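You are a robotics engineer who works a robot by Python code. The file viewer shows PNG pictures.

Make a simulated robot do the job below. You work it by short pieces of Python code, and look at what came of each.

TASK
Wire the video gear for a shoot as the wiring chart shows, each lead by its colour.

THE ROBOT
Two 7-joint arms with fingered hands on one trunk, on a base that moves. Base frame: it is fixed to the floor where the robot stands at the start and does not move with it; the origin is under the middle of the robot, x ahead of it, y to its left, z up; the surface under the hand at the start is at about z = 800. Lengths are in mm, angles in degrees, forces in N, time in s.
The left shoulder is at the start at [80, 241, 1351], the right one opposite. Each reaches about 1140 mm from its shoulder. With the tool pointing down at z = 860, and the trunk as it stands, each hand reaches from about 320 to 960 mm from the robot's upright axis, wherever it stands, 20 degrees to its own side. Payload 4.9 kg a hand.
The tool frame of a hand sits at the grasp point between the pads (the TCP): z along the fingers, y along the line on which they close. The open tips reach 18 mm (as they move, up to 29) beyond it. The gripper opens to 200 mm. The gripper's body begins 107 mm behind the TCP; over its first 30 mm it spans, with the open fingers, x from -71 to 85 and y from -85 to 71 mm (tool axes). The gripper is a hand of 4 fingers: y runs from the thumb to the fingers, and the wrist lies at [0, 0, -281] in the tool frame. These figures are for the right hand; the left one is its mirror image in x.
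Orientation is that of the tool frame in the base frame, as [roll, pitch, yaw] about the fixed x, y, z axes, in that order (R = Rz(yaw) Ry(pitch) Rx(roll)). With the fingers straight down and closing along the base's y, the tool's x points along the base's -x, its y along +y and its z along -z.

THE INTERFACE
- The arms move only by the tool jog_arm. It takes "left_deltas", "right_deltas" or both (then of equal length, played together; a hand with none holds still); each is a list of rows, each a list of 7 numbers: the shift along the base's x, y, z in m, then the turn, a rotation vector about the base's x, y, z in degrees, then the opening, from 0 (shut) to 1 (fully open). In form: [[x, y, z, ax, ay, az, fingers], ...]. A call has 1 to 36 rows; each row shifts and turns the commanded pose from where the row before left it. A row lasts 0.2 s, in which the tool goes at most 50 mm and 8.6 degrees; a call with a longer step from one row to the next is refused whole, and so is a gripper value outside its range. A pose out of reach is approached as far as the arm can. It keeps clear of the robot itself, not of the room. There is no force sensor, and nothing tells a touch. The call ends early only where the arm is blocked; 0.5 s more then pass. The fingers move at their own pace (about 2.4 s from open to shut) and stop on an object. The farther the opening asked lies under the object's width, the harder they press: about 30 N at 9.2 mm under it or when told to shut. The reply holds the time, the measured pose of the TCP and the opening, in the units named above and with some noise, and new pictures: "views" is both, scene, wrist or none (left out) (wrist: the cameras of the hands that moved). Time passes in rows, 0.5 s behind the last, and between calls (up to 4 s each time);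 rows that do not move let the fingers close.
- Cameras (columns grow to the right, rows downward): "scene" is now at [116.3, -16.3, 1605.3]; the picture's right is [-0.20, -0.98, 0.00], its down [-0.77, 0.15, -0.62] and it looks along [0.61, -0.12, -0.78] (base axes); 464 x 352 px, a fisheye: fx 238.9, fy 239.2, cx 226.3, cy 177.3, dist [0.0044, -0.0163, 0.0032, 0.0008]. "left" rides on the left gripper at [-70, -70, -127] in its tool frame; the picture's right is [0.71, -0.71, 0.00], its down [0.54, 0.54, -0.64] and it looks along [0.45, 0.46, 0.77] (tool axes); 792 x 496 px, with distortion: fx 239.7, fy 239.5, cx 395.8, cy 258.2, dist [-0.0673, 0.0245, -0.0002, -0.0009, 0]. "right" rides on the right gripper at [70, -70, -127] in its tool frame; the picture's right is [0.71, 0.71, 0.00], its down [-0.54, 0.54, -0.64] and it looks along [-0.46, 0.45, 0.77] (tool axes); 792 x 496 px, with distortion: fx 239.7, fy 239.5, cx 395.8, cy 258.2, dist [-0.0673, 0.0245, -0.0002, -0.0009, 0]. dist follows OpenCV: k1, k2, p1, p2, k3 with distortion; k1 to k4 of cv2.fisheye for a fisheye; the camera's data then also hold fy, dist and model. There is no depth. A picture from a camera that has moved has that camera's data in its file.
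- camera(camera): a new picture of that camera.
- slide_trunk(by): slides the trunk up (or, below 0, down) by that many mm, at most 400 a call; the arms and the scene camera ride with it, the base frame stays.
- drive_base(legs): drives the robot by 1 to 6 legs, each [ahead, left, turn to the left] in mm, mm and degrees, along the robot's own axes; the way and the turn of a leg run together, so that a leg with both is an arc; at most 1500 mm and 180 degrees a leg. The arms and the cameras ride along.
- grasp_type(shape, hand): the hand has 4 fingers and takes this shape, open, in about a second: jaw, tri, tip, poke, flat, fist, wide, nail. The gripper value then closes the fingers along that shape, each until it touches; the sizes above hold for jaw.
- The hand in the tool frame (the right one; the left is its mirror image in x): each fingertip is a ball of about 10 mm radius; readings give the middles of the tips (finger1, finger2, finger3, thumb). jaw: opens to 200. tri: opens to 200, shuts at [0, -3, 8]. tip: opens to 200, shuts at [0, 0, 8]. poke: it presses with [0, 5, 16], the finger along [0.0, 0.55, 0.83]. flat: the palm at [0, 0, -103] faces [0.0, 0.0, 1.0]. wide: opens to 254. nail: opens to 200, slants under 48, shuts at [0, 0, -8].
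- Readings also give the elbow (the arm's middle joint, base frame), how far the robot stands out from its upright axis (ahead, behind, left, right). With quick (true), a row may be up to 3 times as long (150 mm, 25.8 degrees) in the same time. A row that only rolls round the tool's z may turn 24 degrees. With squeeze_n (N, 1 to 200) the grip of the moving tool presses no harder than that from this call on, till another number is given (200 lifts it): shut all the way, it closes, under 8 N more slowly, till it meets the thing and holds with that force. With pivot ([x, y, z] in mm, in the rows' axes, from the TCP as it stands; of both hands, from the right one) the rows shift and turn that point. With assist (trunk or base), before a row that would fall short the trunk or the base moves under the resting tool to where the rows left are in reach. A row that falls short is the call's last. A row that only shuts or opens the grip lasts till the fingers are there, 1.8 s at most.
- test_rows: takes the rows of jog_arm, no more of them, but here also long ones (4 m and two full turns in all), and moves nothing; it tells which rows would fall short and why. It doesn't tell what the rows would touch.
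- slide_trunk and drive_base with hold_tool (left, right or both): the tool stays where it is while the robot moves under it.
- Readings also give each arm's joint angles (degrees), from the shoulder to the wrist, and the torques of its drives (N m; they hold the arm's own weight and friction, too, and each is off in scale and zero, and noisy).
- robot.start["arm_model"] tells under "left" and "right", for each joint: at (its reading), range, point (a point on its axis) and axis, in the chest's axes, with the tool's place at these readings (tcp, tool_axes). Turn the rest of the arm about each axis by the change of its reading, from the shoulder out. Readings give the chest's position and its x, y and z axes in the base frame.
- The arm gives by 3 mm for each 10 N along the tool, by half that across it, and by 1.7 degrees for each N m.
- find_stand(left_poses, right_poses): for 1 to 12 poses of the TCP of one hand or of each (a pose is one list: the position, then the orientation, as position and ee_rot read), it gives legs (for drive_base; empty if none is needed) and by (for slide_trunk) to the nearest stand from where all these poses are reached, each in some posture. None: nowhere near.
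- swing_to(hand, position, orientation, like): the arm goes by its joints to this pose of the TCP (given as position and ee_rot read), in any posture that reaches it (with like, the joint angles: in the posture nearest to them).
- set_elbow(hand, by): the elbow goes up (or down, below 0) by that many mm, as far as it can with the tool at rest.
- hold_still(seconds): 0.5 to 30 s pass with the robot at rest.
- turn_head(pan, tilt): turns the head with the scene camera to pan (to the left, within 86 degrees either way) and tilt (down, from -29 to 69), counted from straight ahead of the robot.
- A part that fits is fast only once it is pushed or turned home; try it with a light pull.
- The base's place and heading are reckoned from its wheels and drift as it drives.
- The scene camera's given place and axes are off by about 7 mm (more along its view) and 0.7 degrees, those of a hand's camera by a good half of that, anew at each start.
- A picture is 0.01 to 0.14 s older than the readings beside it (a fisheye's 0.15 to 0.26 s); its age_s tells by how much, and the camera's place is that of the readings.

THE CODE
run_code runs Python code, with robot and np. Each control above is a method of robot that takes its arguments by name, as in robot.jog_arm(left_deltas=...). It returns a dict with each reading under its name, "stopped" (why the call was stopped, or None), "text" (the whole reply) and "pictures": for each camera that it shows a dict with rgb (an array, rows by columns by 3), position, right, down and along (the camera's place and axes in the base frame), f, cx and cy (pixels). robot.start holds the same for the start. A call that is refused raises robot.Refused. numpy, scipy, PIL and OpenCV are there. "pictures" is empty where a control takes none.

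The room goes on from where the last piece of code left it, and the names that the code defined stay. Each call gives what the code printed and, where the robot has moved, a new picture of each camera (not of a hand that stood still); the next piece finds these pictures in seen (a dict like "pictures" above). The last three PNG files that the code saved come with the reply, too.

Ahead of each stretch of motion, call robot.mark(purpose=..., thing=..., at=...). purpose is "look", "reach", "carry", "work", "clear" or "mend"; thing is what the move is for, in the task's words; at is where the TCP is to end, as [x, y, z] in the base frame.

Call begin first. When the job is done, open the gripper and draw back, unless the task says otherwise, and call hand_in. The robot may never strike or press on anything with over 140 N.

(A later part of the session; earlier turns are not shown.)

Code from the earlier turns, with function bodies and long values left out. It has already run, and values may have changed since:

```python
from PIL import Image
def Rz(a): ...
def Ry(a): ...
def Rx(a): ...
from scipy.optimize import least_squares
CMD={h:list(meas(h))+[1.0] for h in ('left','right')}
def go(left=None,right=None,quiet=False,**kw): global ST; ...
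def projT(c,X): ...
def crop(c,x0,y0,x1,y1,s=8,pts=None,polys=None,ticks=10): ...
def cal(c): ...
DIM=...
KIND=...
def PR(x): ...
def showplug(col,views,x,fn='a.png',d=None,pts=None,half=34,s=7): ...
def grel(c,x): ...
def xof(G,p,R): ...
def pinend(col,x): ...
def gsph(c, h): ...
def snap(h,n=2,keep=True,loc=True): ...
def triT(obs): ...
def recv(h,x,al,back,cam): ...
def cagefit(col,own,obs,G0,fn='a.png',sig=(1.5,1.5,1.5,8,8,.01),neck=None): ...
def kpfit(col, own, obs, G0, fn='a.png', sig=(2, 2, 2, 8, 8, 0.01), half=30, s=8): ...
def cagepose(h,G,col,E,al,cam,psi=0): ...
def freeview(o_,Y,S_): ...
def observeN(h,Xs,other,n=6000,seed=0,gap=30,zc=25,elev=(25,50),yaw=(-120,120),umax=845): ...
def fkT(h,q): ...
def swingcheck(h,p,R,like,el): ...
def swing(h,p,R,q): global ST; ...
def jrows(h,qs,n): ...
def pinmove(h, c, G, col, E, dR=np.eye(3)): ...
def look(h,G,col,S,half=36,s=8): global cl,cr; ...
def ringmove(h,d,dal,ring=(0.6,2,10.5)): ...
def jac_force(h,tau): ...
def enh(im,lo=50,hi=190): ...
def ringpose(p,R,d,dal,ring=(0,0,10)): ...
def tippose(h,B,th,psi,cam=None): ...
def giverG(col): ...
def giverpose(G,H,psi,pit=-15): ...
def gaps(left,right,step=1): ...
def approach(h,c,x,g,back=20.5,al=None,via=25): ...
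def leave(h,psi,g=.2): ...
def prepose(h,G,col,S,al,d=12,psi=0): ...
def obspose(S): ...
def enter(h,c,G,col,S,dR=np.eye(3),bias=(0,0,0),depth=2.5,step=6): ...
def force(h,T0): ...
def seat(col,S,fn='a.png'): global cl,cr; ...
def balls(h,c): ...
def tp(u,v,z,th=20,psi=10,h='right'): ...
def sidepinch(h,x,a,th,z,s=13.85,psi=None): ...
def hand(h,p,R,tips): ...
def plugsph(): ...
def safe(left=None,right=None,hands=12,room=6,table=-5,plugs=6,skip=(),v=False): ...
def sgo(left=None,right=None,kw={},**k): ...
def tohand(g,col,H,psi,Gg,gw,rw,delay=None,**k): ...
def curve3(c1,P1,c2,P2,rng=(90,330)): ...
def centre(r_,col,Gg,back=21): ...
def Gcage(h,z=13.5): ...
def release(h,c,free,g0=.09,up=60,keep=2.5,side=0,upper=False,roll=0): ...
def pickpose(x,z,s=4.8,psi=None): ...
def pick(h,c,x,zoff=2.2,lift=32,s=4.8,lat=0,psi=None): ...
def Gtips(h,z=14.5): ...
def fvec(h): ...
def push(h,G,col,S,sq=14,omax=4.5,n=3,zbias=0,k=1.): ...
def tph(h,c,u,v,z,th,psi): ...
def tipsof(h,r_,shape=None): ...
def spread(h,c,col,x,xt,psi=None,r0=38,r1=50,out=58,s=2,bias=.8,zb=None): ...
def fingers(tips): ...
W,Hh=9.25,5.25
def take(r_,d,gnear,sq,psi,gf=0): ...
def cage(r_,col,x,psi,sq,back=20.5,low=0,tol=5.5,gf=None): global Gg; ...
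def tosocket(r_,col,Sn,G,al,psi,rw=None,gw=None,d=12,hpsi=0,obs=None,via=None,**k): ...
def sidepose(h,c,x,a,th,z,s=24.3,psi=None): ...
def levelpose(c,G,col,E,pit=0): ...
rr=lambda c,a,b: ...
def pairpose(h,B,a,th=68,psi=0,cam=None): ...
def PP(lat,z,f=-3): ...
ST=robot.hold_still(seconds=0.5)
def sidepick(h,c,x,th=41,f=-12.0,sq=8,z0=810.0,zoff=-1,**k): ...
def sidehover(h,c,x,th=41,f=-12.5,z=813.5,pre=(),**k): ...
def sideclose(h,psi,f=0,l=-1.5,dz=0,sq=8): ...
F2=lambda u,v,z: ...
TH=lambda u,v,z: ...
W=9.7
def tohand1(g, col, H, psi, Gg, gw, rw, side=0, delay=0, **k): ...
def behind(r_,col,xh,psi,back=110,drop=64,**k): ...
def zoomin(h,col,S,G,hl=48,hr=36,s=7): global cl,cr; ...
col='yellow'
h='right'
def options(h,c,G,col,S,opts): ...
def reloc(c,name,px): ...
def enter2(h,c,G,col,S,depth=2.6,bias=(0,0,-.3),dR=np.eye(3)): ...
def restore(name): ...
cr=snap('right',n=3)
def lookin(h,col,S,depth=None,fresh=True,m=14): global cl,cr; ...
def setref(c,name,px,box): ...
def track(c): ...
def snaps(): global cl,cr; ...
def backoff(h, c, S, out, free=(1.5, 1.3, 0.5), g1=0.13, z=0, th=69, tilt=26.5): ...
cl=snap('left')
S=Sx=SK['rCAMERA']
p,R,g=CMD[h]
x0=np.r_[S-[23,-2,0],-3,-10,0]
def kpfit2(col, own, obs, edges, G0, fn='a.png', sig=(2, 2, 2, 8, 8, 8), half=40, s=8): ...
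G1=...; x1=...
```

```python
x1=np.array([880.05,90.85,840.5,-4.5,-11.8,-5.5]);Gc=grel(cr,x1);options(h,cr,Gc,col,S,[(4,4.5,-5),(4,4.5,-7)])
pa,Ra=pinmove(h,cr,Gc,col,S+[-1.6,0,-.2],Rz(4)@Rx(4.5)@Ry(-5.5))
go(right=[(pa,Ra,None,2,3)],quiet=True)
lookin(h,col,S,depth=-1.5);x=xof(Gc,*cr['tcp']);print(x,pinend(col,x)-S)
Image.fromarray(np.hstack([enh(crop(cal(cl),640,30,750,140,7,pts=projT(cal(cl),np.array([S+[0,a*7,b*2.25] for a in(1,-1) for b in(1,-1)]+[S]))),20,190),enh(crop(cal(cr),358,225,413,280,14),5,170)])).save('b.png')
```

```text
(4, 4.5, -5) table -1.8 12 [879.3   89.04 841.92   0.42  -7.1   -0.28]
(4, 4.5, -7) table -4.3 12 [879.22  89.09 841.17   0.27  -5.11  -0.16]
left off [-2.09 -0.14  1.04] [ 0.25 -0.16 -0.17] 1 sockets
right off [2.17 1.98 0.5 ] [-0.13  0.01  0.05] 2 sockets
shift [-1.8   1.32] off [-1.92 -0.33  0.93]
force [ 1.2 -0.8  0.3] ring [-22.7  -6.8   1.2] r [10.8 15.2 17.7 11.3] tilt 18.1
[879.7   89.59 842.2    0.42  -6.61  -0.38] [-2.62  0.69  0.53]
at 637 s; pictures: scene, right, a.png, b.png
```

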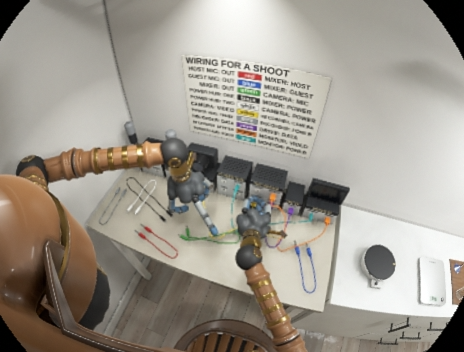

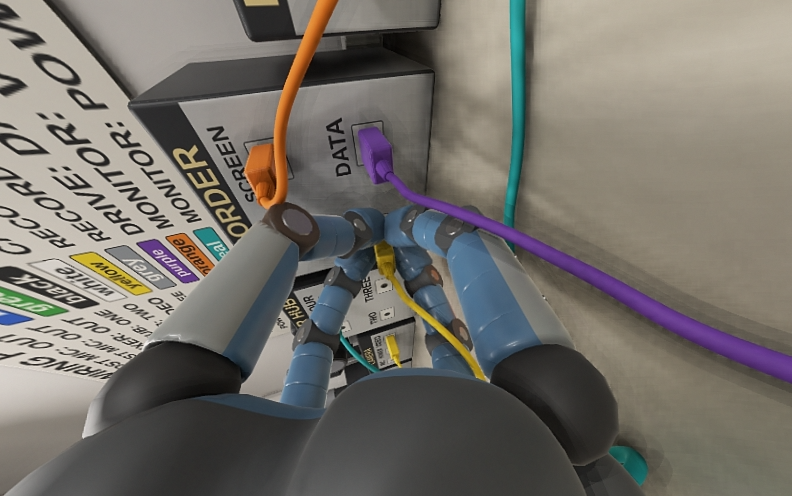

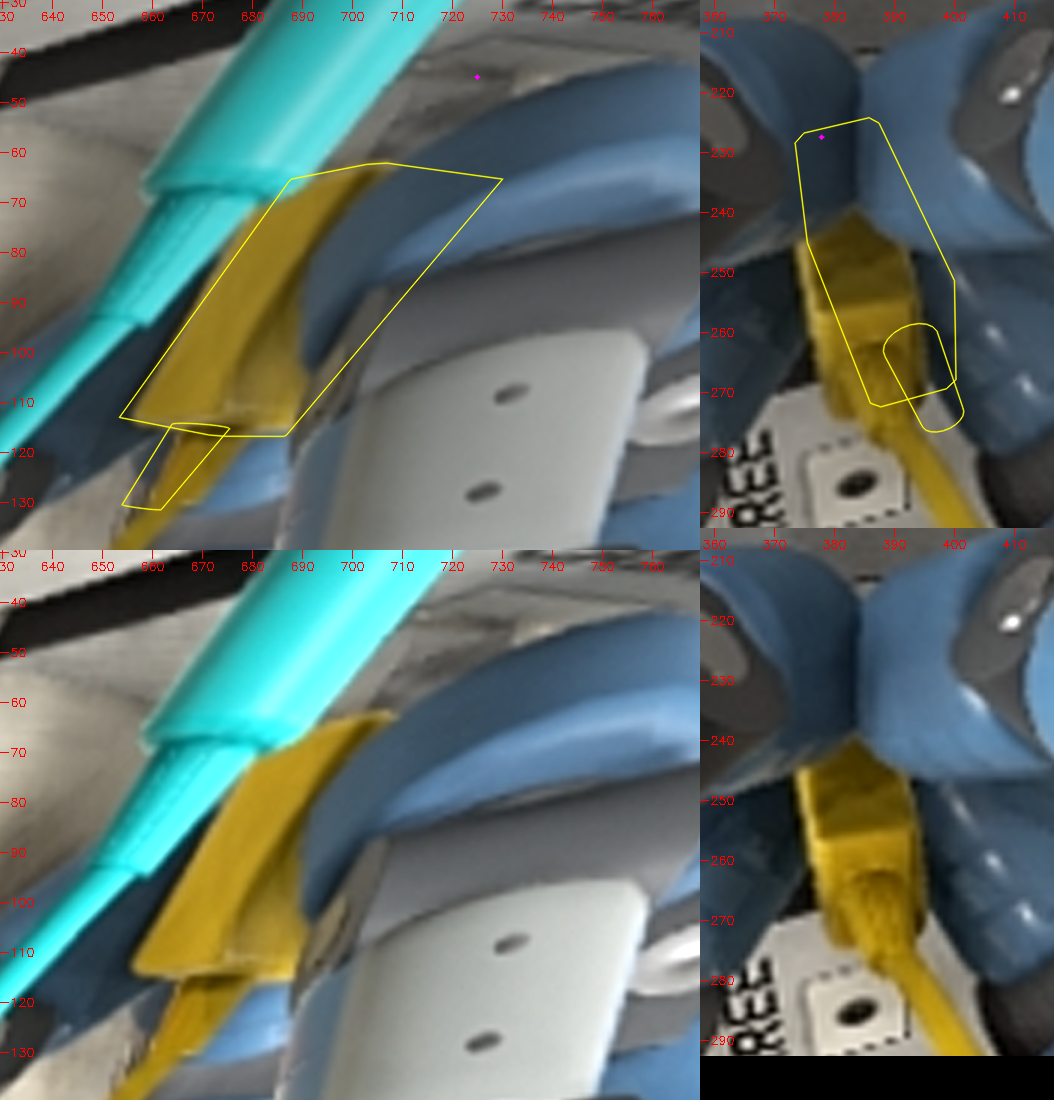

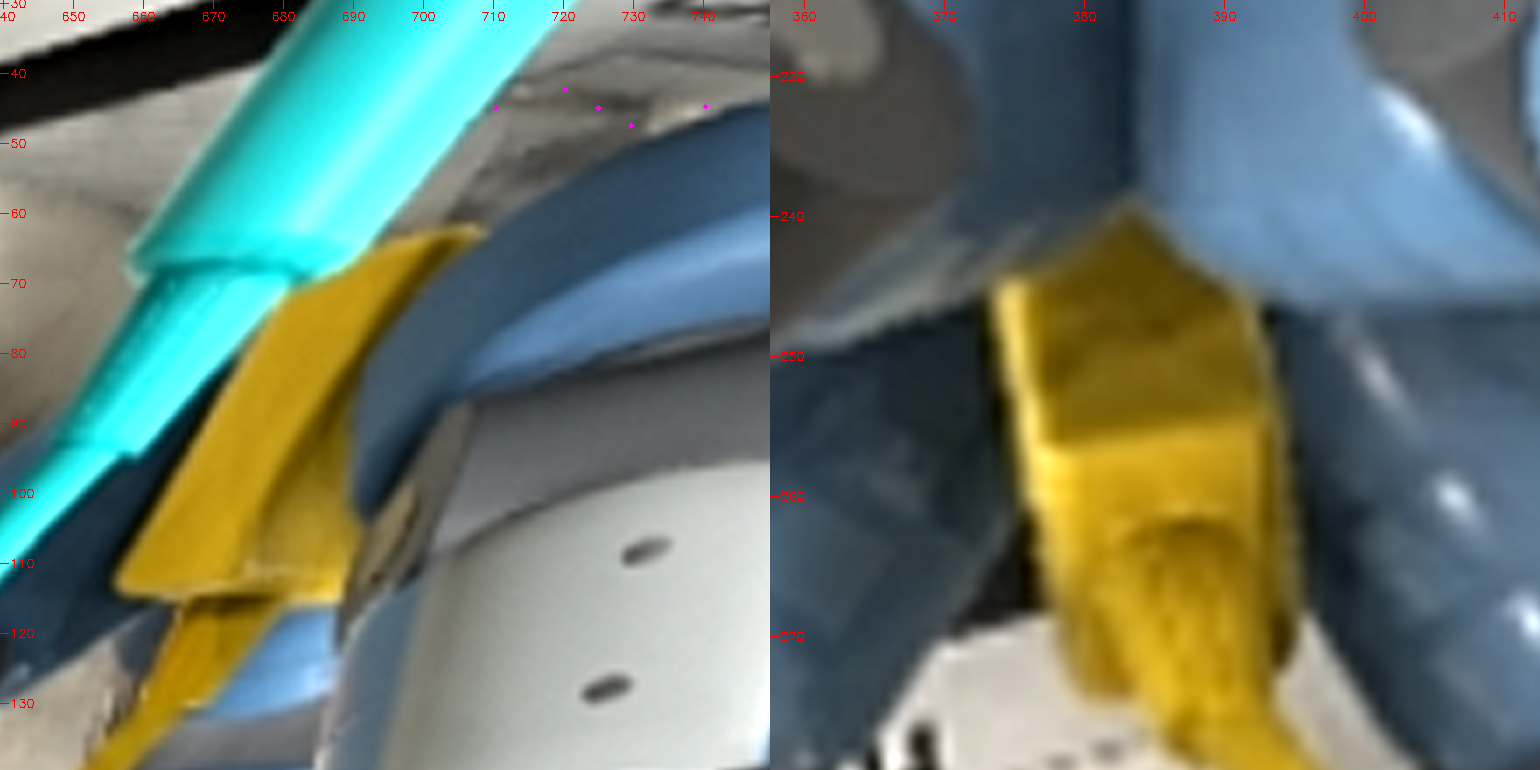

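```python
x1,G1=kpfit2(col,cr,[(cl,(-27.7,W,-Hh),(655.3,114.2),.8),(cl,(0,W,Hh),(706.5,61.3),1),(cl,-38.7,(664,129.8),.8),(cl,(-27.7,W,Hh),(674,114.5),1.5),(cr,(-27.7,-W,Hh),(377.5,256.5),.7),(cr,(-27.7,-W,-Hh),(392.7,254.3),.8),(cr,(-27.7,W,Hh),(380,274.7),.8),(cr,-38.7,(388.3,277.7),1)],
 [(cl,(W,-Hh),(679,71.5),.7),(cl,(W,-Hh),(668,91),.7),(cr,(-W,Hh),(374,245.5),.7),(cr,(-W,-Hh),(390.5,245),.8)],Gc,sig=(1,1,1,2.5,2.5,3))
```

```text
res [ 0.3 -0.7 -1.8 -1.   0.6  1.5 -1.5 -2.  -0.6  0.2  0.5 -0.3 -0.5  1.   0.6  0.1  1.9  1.2  1.2  0.3] 
plug [880.64  91.15 842.11   1.44  -7.32  -0.09] pin-socket [-1.71  2.63  0.17] +- [0.24 0.8  0.6 ]
at 637 s; pictures: a.png
```

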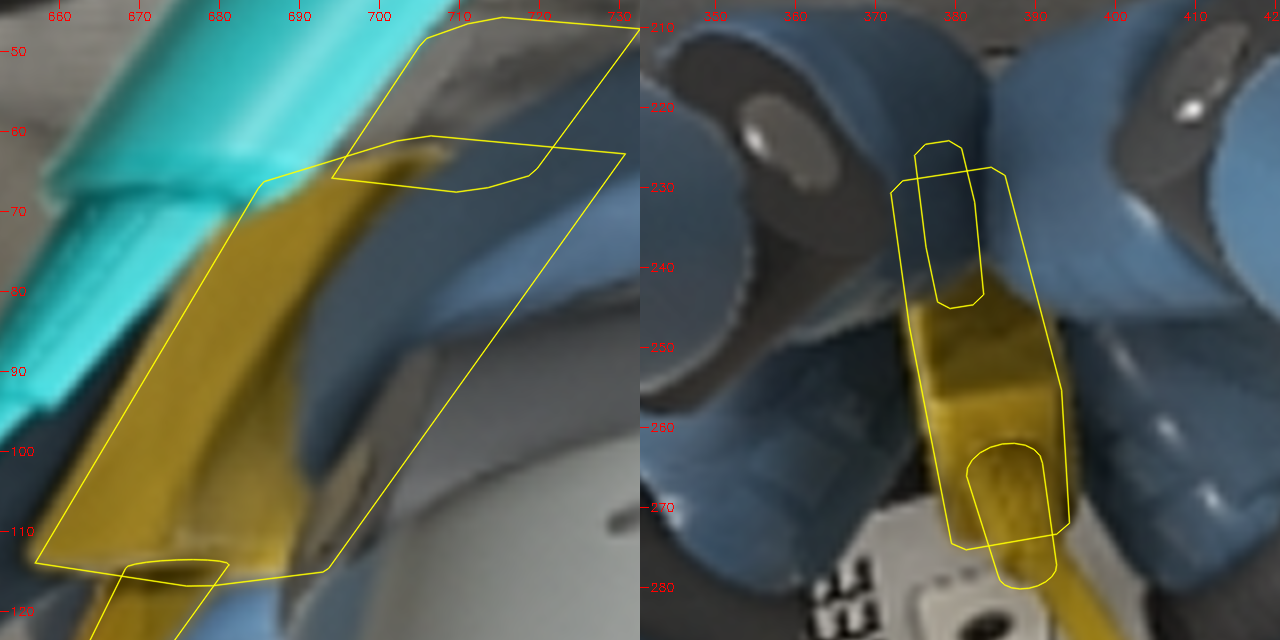

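```python
p,R,g=CMD[h]
go(right=[(p+[.6,-2.0,-.4],R,None,1.5),(p+[4.6,-2.4,-.9],R,None,1.6)],quiet=True)
lookin(h,col,S,depth=1.5);x=xof(Gc,*cr['tcp']);print(x,pinend(col,x)-S,balls(h,cr)-S)
Image.fromarray(enh(crop(cal(cl),690,25,760,70,16,pts=projT(cal(cl),np.array([S+[0,a*7,b*2.25] for a in(1,-1) for b in(1,-1)]+[S]))),40,170)).save('b.png')
```

```text
left off [-2.3  -0.13  1.08] [ 0.26 -0.16 -0.17] 1 sockets
right off [1.07 0.65 1.5 ] [-0.01 -0.34 -0.03] 2 sockets
shift [-0.82  0.33] off [-2.16 -0.05  1.01]
force [-5.3 -1.3  0.7] ring [-19.2 -10.6   1.2] r [11.  15.4 17.3 11.3] tilt 17.8
[883.21  85.86 842.35   0.35  -6.27  -0.27] [ 0.91 -3.07  0.8 ] [[-21.69 -18.46  -7.31]
 [-24.57  -2.17 -10.36]
 [-14.27  -1.98  14.63]
 [-16.38 -19.78   7.8 ]]
at 638 s; pictures: scene, right, a.png, b.png
```

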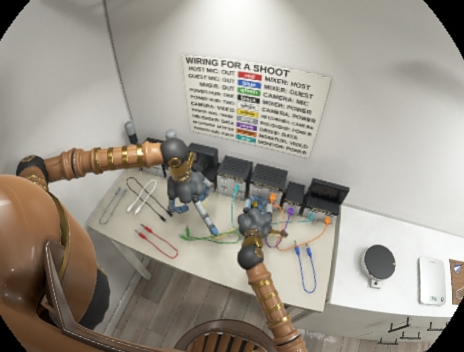

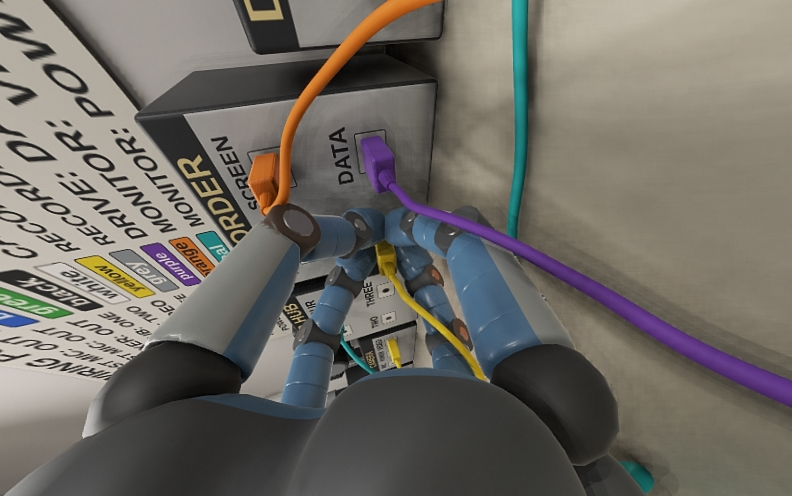

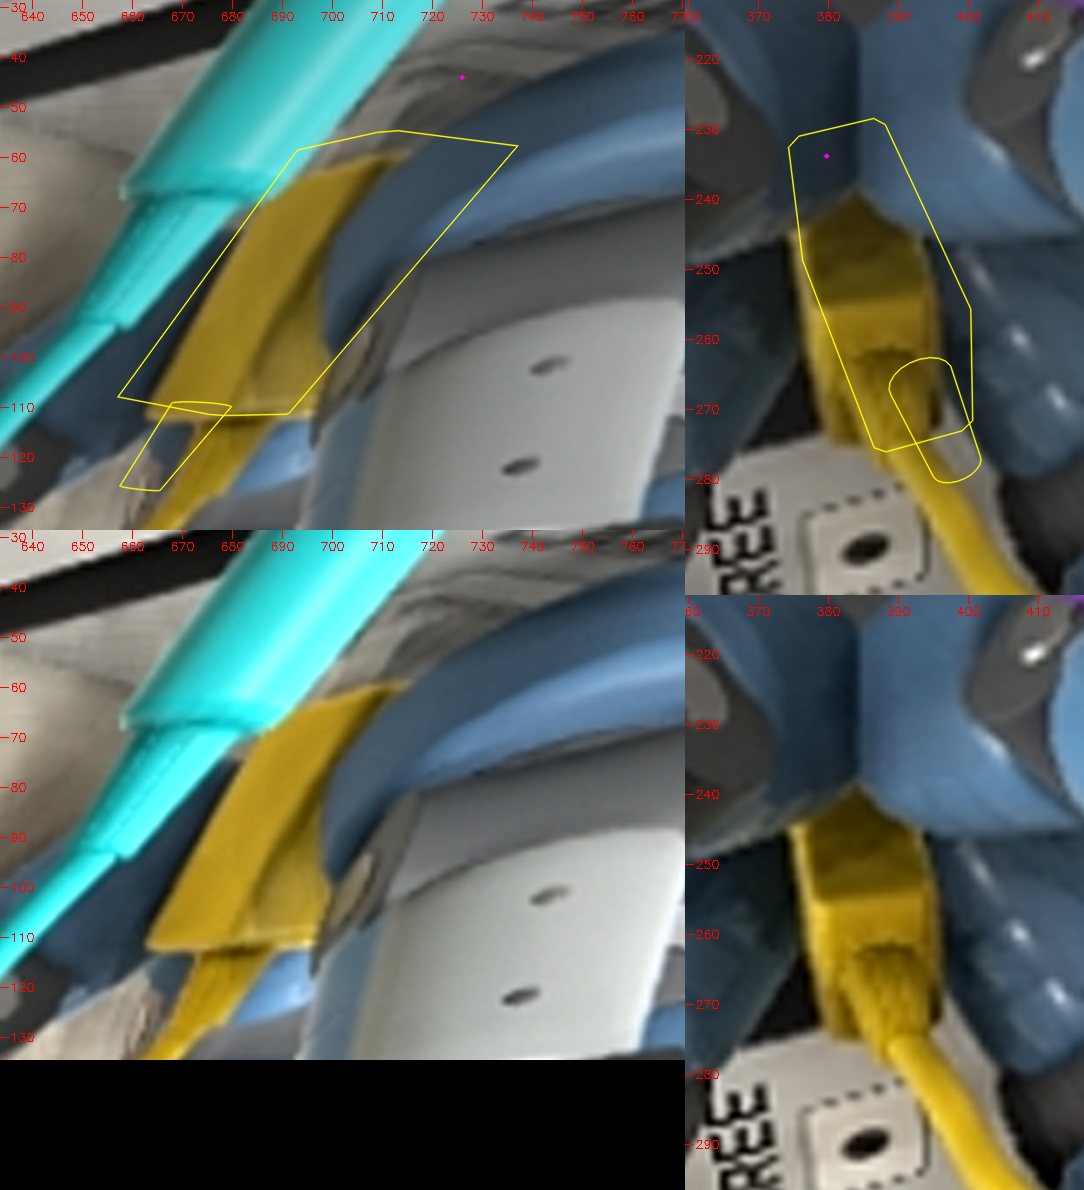

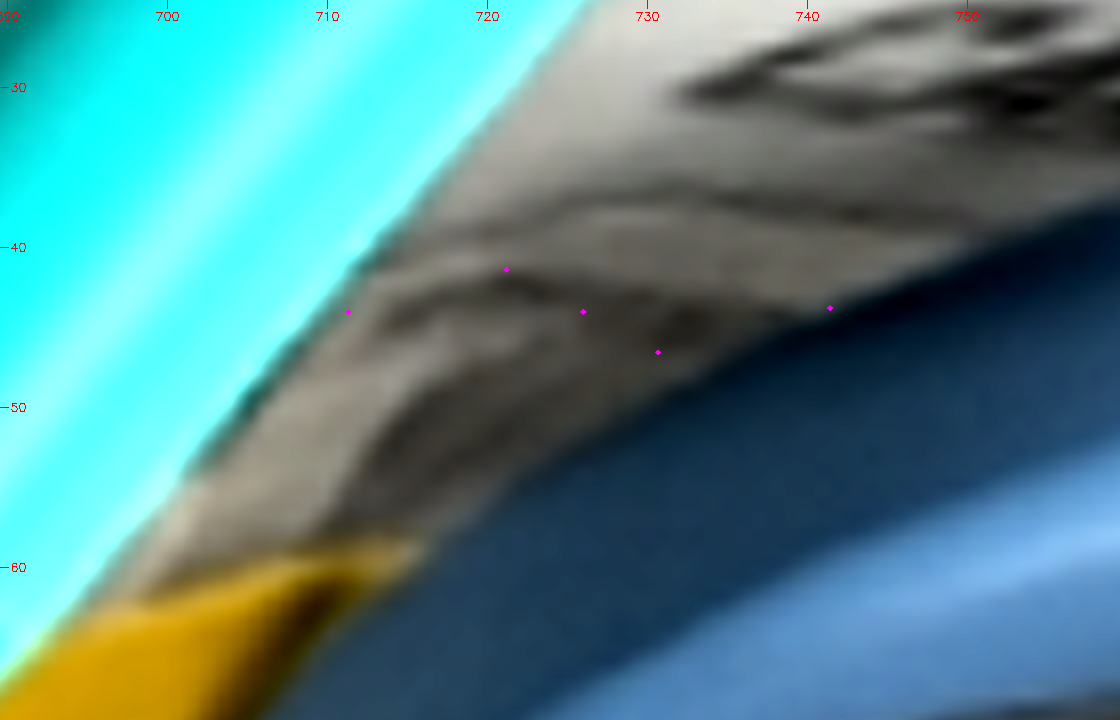

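```python
p,R,g=CMD[h]
go(right=[(p+[-3.2,1,.2],R,None,2),(p+[-3.4,3.0,.4],R,None,2),(p+[-2.2,2.1,.2],R,None,1.5),(p+[1.2,1.9,0],R,None,1.6)],quiet=True)
lookin(h,col,S,depth=1.5);x=xof(Gc,*cr['tcp']);print(x,pinend(col,x)-S,balls(h,cr)-S)
Image.fromarray(enh(crop(cal(cl),690,25,760,70,16,pts=projT(cal(cl),np.array([S+[0,a*7,b*2.25] for a in(1,-1) for b in(1,-1)]+[S]))),40,170)).save('b.png')
```

```text
left off [-2.25 -0.03  1.1 ] [ 0.26 -0.17 -0.17] 1 sockets
right off [-0.8   1.68  0.33] [-0.06 -0.02  0.27] 3 sockets
shift [-1.19  0.81] off [-2.06 -0.15  0.98]
force [-0.9  1.2  0.1] ring [-20.1  -7.    0.4] r [11.  15.5 17.7 11.5] tilt 18.1
[882.49  88.82 841.14   0.65  -6.58  -0.31] [ 0.17 -0.   -0.52] [[-22.39 -15.51  -8.5 ]
 [-24.56   1.63 -11.27]
 [-16.91   1.88  13.63]
 [-16.67 -16.11   7.55]]
at 640 s; pictures: scene, right, a.png, b.png
```

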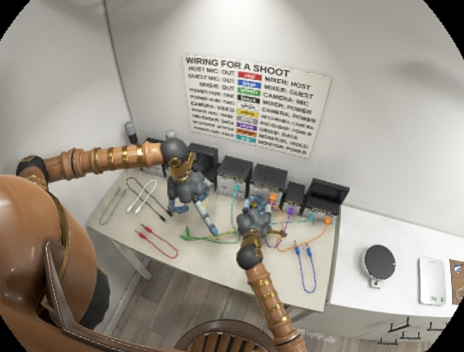

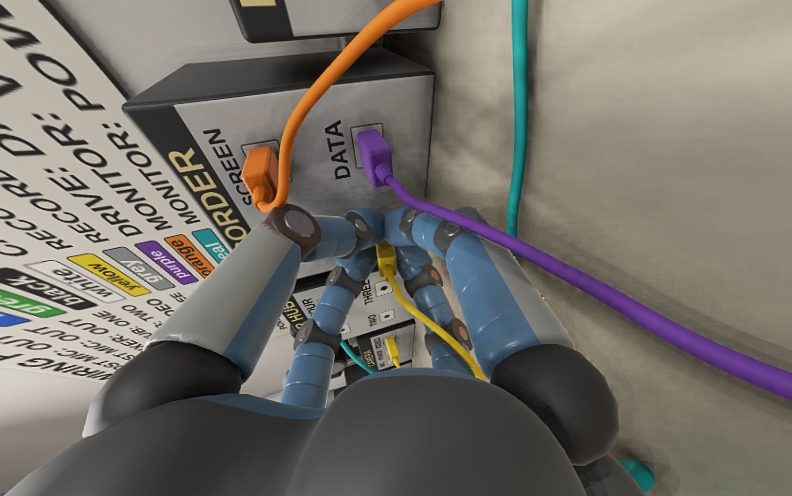

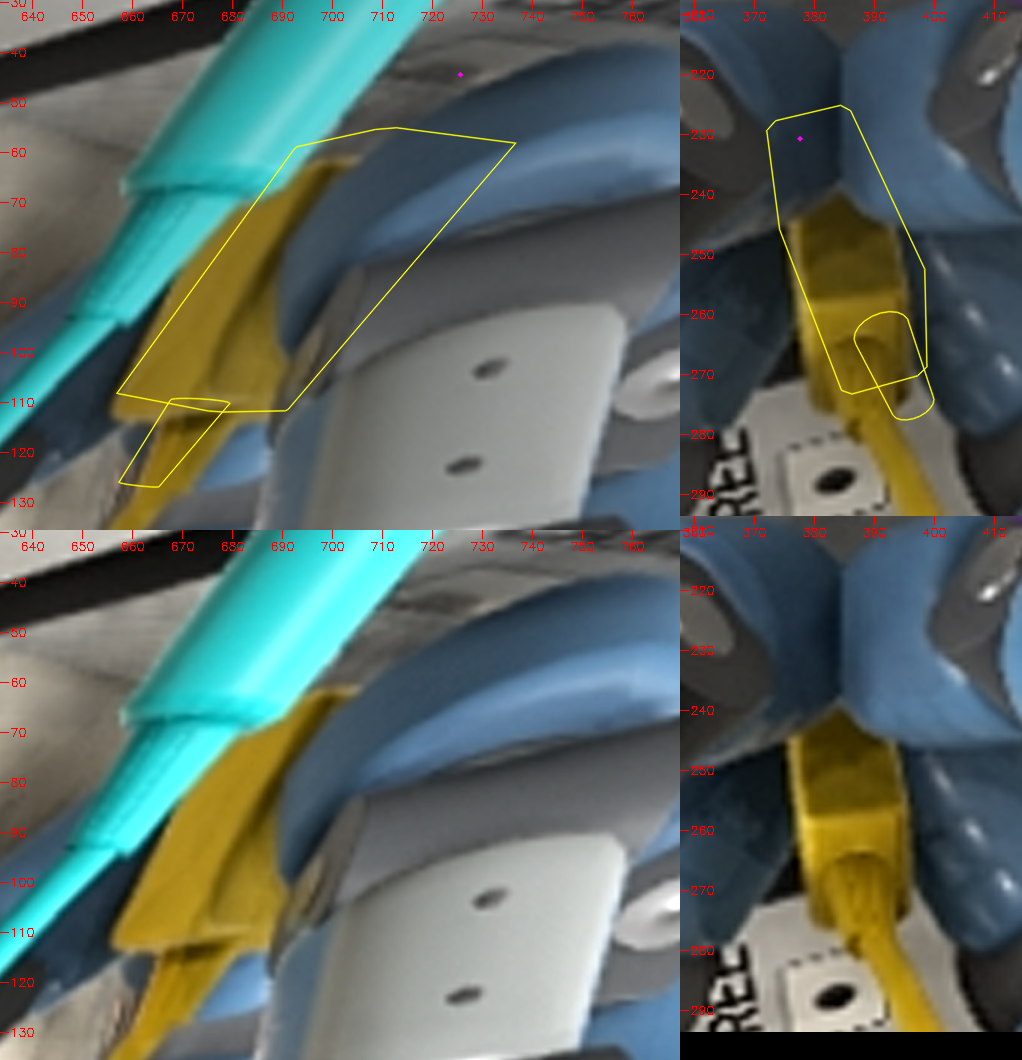

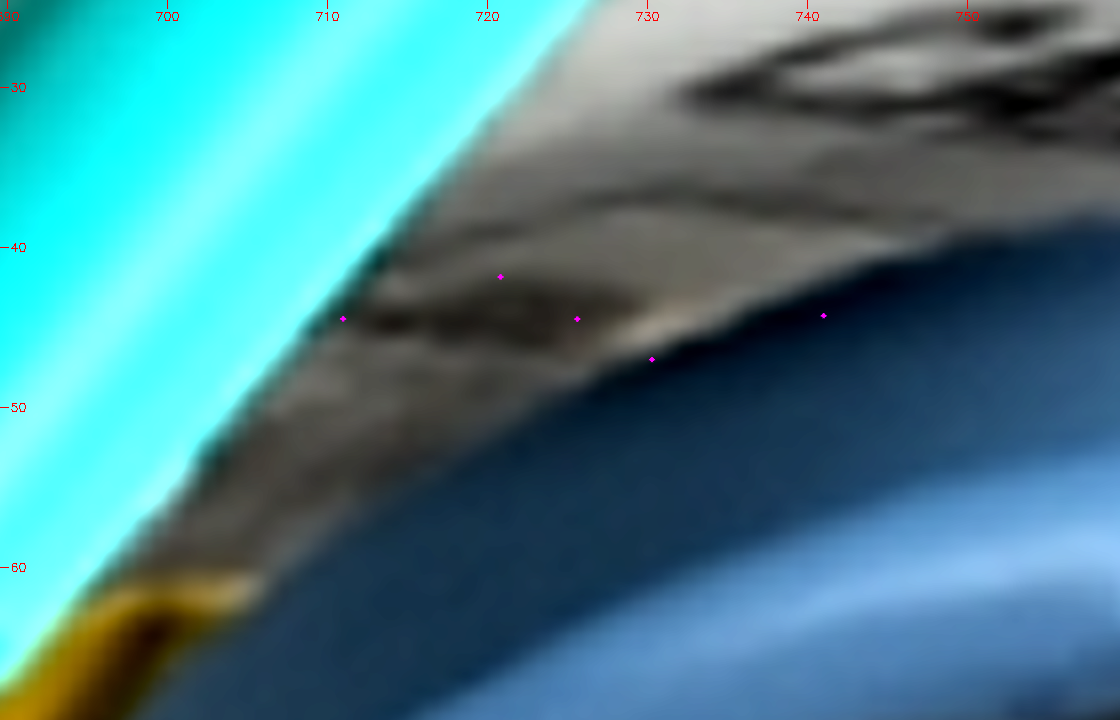

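```python
p,R,g=CMD[h]
go(right=[(p+[-4.5,-.5,2.5],R,None,2),(None,None,None),(None,None,None)],squeeze_n=14,quiet=True)
cl=snap('left',4); cr=snap('right',4); track(cl); print(ST['right_fingertips'], balls(h,cr)-S)
Image.fromarray(np.hstack([enh(crop(cal(cl),640,30,750,140,7,pts=projT(cal(cl),np.array([S+[0,a*7,b*2.25] for a in(1,-1) for b in(1,-1)]+[S]))),20,190),enh(crop(cal(cr),358,230,413,285,14),5,170)])).save('b.png')
```

```text
left off [-1.94 -0.1   0.99] [ 0.26 -0.16 -0.17] 1 sockets
right off [ 1.69  1.93 -0.2 ] [-0.12 -0.18  0.09] 2 sockets
shift [-1.97  1.8 ] off [-1.78 -0.44  0.8 ]
[[11.0, 0.7, 5.7], [3.1, 14.7, 6.7], [-15.8, -2.8, 8.1], [-0.2, -9.7, 7.0]] [[-24.38 -15.79  -6.51]
 [-26.84  -0.22  -9.83]
 [-17.56   0.32  14.23]
 [-18.43 -15.42   7.62]]
at 641 s; pictures: scene, b.png
```

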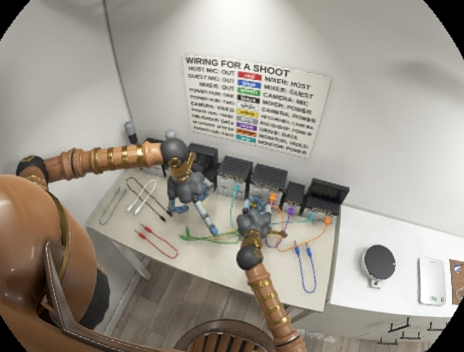

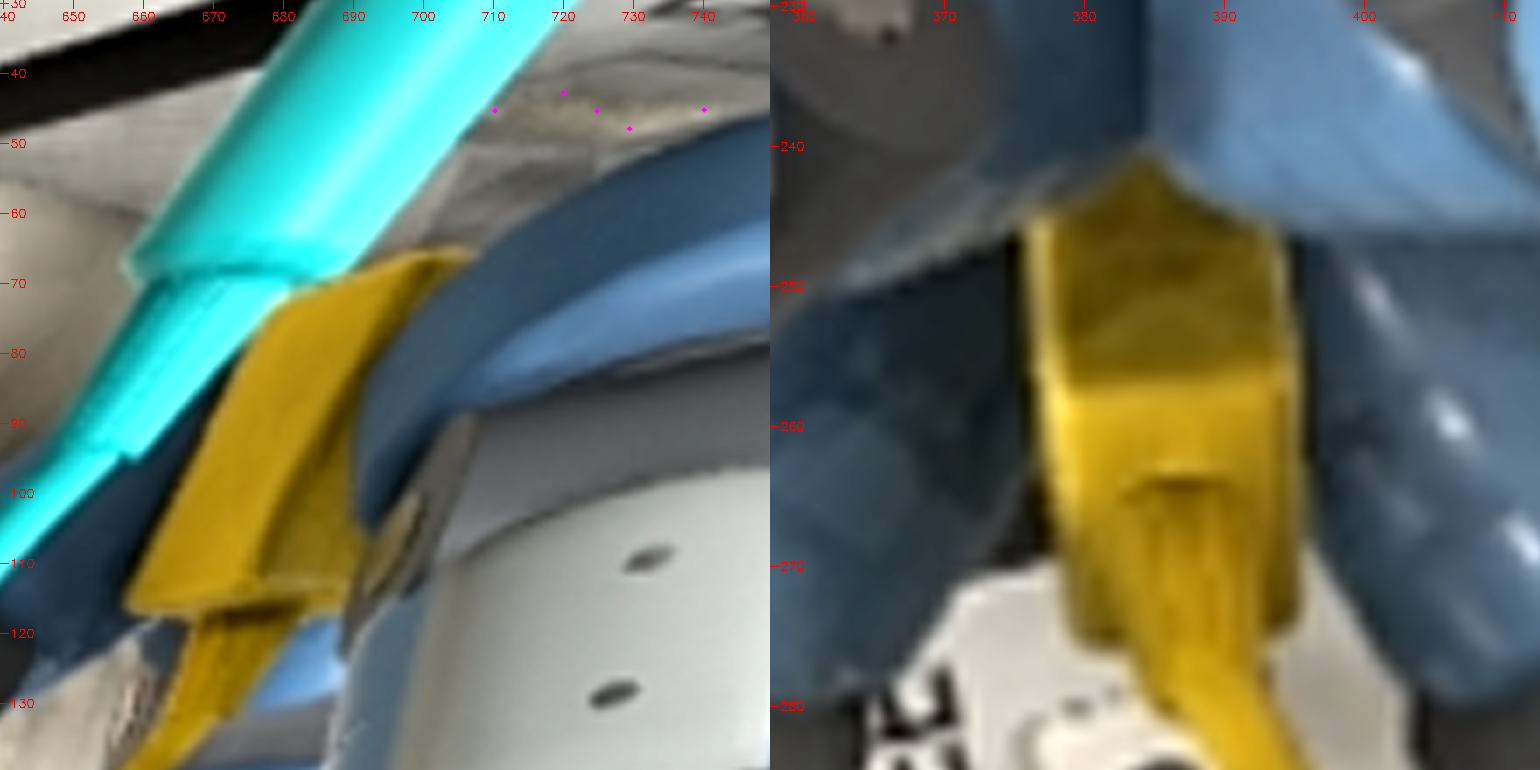

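```python
x1,G1=kpfit2(col,cr,[(cl,(-27.7,W-.4,-Hh+.4),(657,116.7),.8),(cl,(0,W-.4,Hh-.4),(703.5,64.7),1),(cl,(0,W-.4,-Hh+.4),(679,71.5),1),(cl,-38.7,(667.5,131.5),.8),(cl,(-27.7,W-.4,Hh-.4),(676,116),1.5),(cr,(-27.7,-W+.4,Hh-.4),(378.3,257.7),.6),(cr,(-27.7,-W+.4,-Hh+.4),(394.3,255.7),.6),(cr,(-27.7,W-.4,Hh-.4),(379.5,276.3),.7),(cr,(-27.7,W-.4,-Hh+.4),(395,274.5),.7),(cr,-38.7,(388.7,280.5),1)],
 [(cl,(W-.4,-Hh+.4),(668,93),.7),(cr,(-W+.4,Hh-.4),(376.3,245.5),.6),(cr,(-W+.4,-Hh+.4),(393.3,246),.6)],Gc,sig=(3,3,3,8,8,8))
print((balls('right',cr)-x1[:3])@PR(x1))
```

```text
res [ 0.9 -0.3 -2.5 -0.8  1.6 -0.6  0.   1.6 -1.5 -1.6  0.9 -0.3 -0.7  0.7  1.4  0.3 -1.   0.9 -0.2 -1.3  1.9  2.2 -1.8] 
plug [879.65  90.41 841.92   3.71 -11.31   1.95] pin-socket [-2.99  2.73 -1.52] +- [0.23 0.9  0.59]
[[  0.72 -17.4   -8.73]
 [ -0.05  -1.83 -12.8 ]
 [  4.35  -1.03  12.61]
 [  3.79 -16.91   6.29]]
at 641 s; pictures: a.png
```

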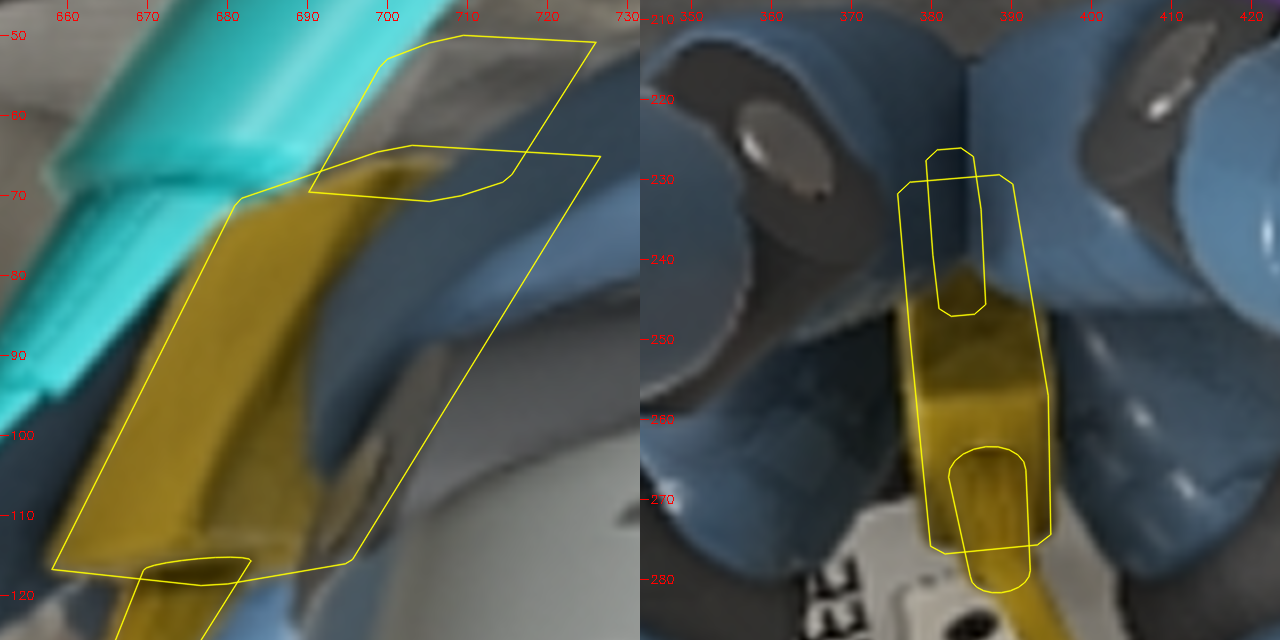

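```python
def kpfit3(col,own,obs,edges,G0,fn='a.png',sig=(2,2,2,8,8,8),half=40,s=8,dims=(9.3,4.9,27.5),dsig=(.5,.6,.4)):
    # corners and edges as signs: obs (view,(front 0 / rear -1 / mm along, sy, sz),pixel,sigma); edges (view,(sy,sz),pixel,sigma)
    p,R=own['tcp'];x0=np.r_[xof(G0,p,R),dims];L=DIM[KIND[col]]['L']/2;cs=[cal(o[0]) for o in obs];ce=[cal(o[0]) for o in edges]
    def f(y):
        P_=PR(y);pt=lambda a:y[:3]+P_@[L+(-y[8] if a[0]==-1 else a[0]),a[1]*y[6],a[2]*y[7]];r=[(projT(c,pt(o[1]))[0]-o[2])/o[3] for c,o in zip(cs,obs)]
        for c,o in zip(ce,edges):
            a,b=projT(c,np.array([pt((-1,*o[1])),pt((0,*o[1]))]));d=(b-a)/np.linalg.norm(b-a);e=np.array(o[2])-a;r.append([(e[0]*d[1]-e[1]*d[0])/o[3]])
        return np.r_[np.concatenate(r),(y-x0)/np.r_[sig,dsig]]
    s_=least_squares(f,x0);x=s_.x[:6];G=grel(own,x);J=s_.jac;Cv=np.linalg.inv(J.T@J)[:6,:6];E=np.array([(pinend(col,x+1e-3*e)-pinend(col,x))/1e-3 for e in np.eye(6)])
    print('res',s_.fun[:-9].round(1),'dims',s_.x[6:],'\nplug',x,'pin-socket',pinend(col,x)-S,'+-',np.sqrt(np.diag(E.T@Cv@E)))
    vs=[];[vs.append(o[0]) for o in obs if not any(o[0] is v for v in vs)]
    if fn: showplug(col,vs,x,fn,half=half,s=s)
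    return x,G
x1,G1=kpfit3(col,cr,[(cl,(-1,1,-1),(657,116.7),.8),(cl,(0,1,1),(703.5,64.7),1),(cl,(0,1,-1),(679,71.5),1),(cl,(-38.7,0,0),(667.5,131.5),.8),(cl,(-1,1,1),(676,116),1.5),(cr,(-1,-1,1),(378.3,257.7),.6),(cr,(-1,-1,-1),(394.3,255.7),.6),(cr,(-1,1,1),(379.5,276.3),.7),(cr,(-1,1,-1),(395,274.5),.7),(cr,(-38.7,0,0),(388.7,280.5),1)],
 [(cl,(1,-1),(668,93),.7),(cr,(-1,1),(376.3,245.5),.6),(cr,(-1,-1),(393.3,246),.6)],Gc,sig=(3,3,3,8,8,8))
```

```text
res [-0.  -0.1 -0.9 -1.   0.5 -0.1 -0.   1.8 -0.6 -1.7 -0.8 -0.2  0.9  0.4 -0.   0.2  0.2  0.5 -0.  -1.4  0.9  0.4 -0.5] dims [ 9.14  5.5  27.5 ] 
plug [879.58  90.57 842.08   4.4  -10.8    2.18] pin-socket [-3.04  3.15 -1.17] +- [0.26 1.23 0.66]
at 641 s; pictures: a.png
```

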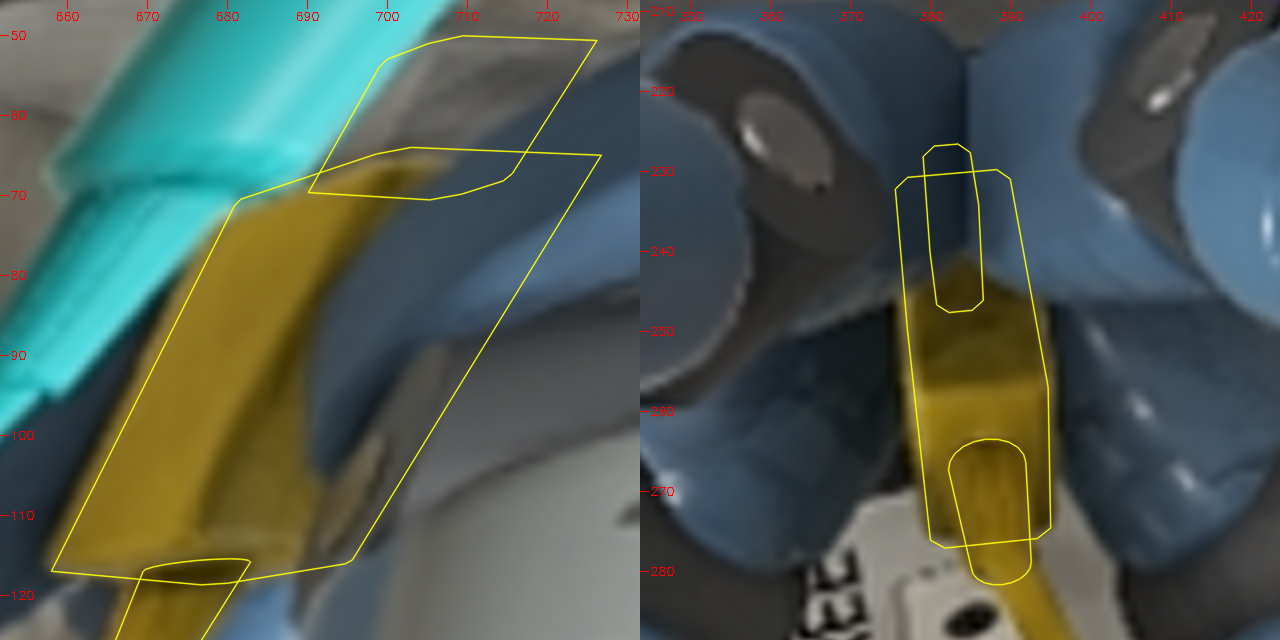

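```python
x1=np.array([879.6,90.5,842.0,4.0,-11,2]);Gc=grel(cr,x1)
enter2(h,cr,Gc,col,S,depth=2.8,bias=(0,0,-.2),dR=Rz(-4)@Rx(-1.5))
lookin(h,col,S,depth=1.5);x=xof(Gc,*cr['tcp']);print(x,pinend(col,x)-S,balls(h,cr)-S)
Image.fromarray(enh(crop(cal(cl),690,25,760,70,16,pts=projT(cal(cl),np.array([S+[0,a*7,b*2.25] for a in(1,-1) for b in(1,-1)]+[S]))),40,170)).save('b.png')
```

```text
right off [ 2.02  1.99 -0.51] [-0.1  -0.25 -0.05] 2 sockets
before entry [-1.24 -0.01 -0.07]
left off [-2.15 -0.04  0.98] [ 0.26 -0.16 -0.17] 1 sockets
right off [0.87 1.66 0.19] [-0.11 -0.37  0.02] 2 sockets
shift [-0.22  0.36] off [-2.08 -0.03  0.76]
force [-2.2  0.1  2.1] ring [-18.3  -9.5   3.9] r [ 9.9 14.2 16.2 10.3] tilt 17.9
[884.21  88.9  843.57  -0.36 -10.9    0.5 ] [ 1.65 -0.3   0.28] [[-20.71 -16.38  -4.04]
 [-22.24  -1.8   -6.97]
 [-14.2   -1.71  16.52]
 [-16.07 -18.    10.19]]
at 643 s; pictures: scene, right, a.png, b.png
```

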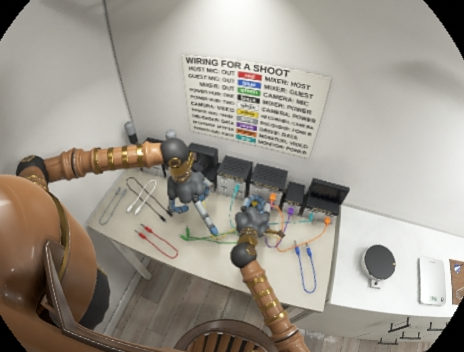

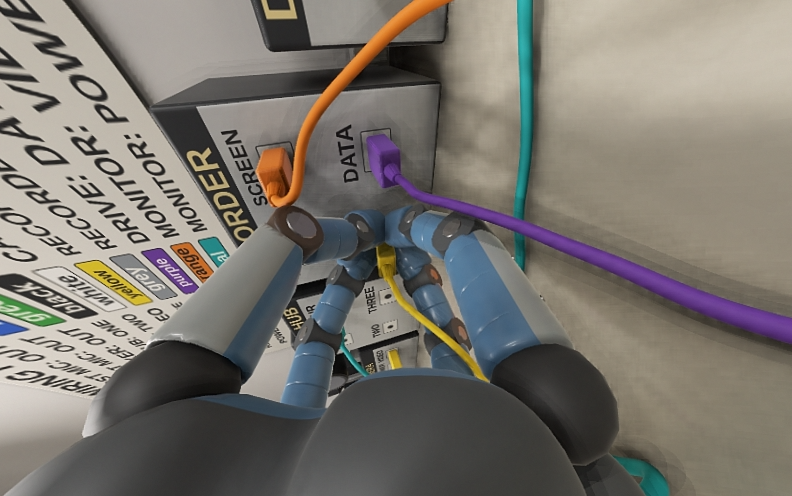

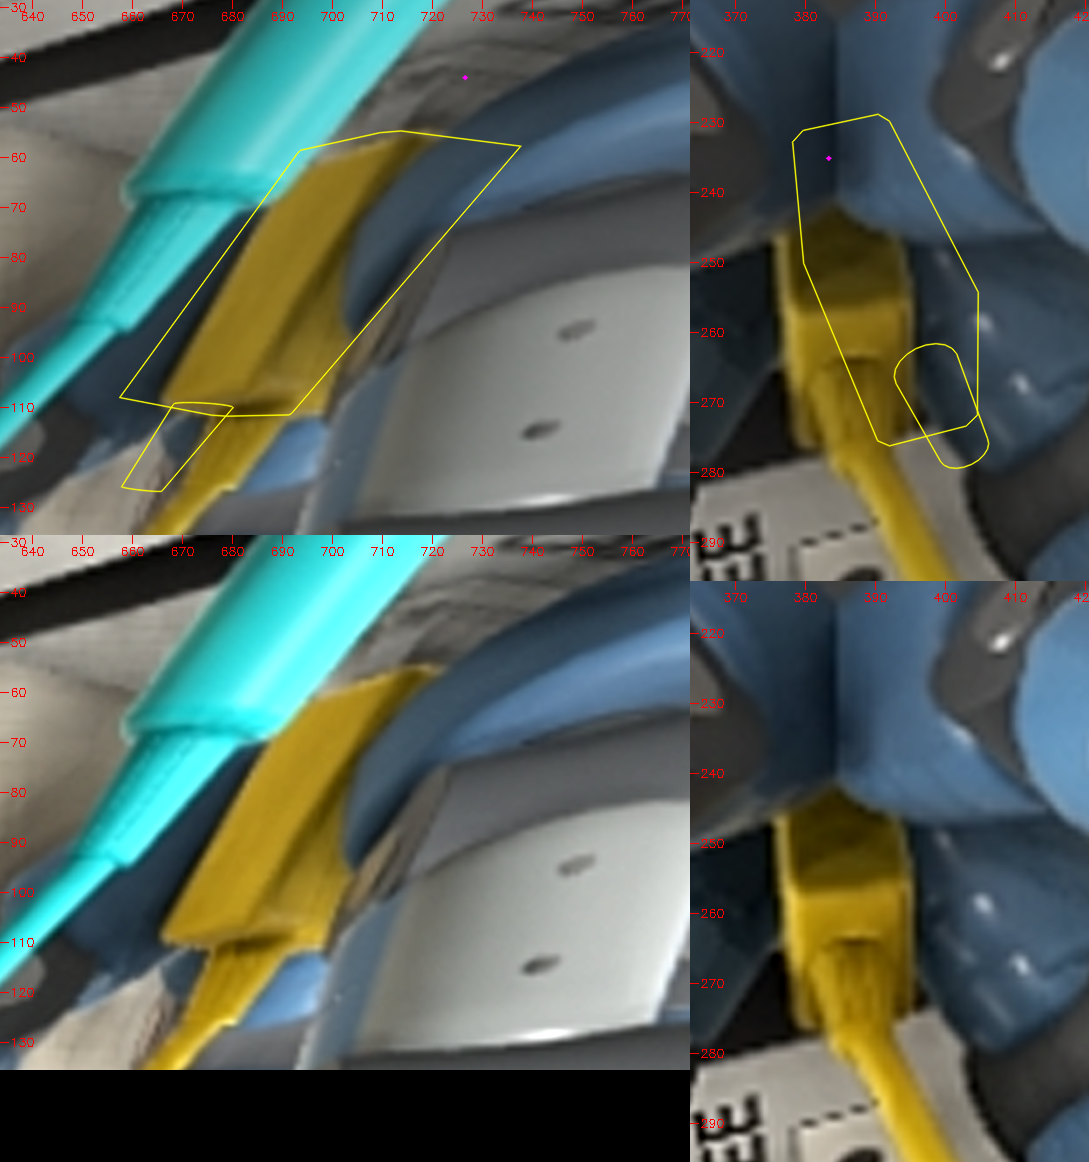

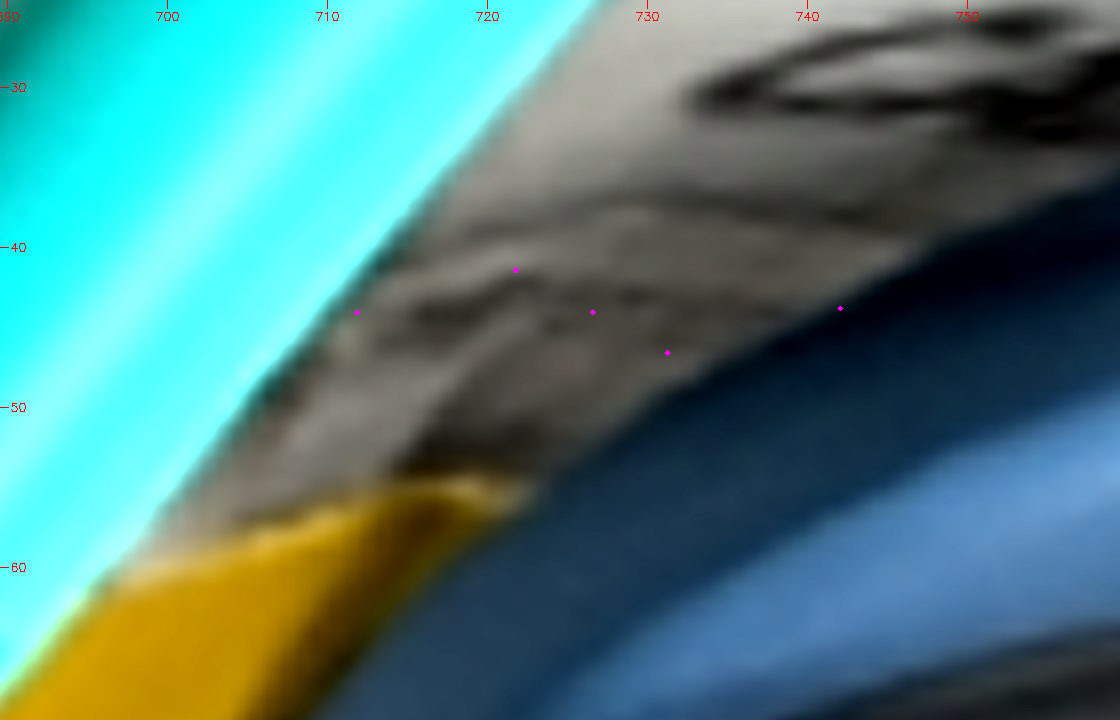

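```python
p,R,g=CMD[h]
go(right=[(p+[3.6,-.3,-.2],R,None,1.3)],squeeze_n=18,quiet=True)
lookin(h,col,S,depth=1.5);x=xof(Gc,*cr['tcp']);print(x,pinend(col,x)-S,balls(h,cr)-S)
Image.fromarray(enh(crop(cal(cl),690,25,760,70,16,pts=projT(cal(cl),np.array([S+[0,a*7,b*2.25] for a in(1,-1) for b in(1,-1)]+[S]))),40,170)).save('b.png')
```

```text
left off [-2.36 -0.2   1.15] [ 0.26 -0.17 -0.17] 1 sockets
right off [-1.38  1.76  0.38] [-0.08 -0.32  0.07] 2 sockets
shift [-0.38 -0.36] off [-2.34  0.11  1.14]
force [-15.5  -6.4   3.8] ring [-16.8 -10.3   3.5] r [ 9.8 14.7 15.  10.3] tilt 18.0
[885.55  88.71 843.55  -0.31 -10.95   0.53] [ 2.98 -0.47  0.25] [[-19.25 -17.15  -3.52]
 [-20.18  -2.59  -8.44]
 [-12.94  -3.16  15.9 ]
 [-14.71 -18.19  10.16]]
at 644 s; pictures: scene, a.png, b.png
```

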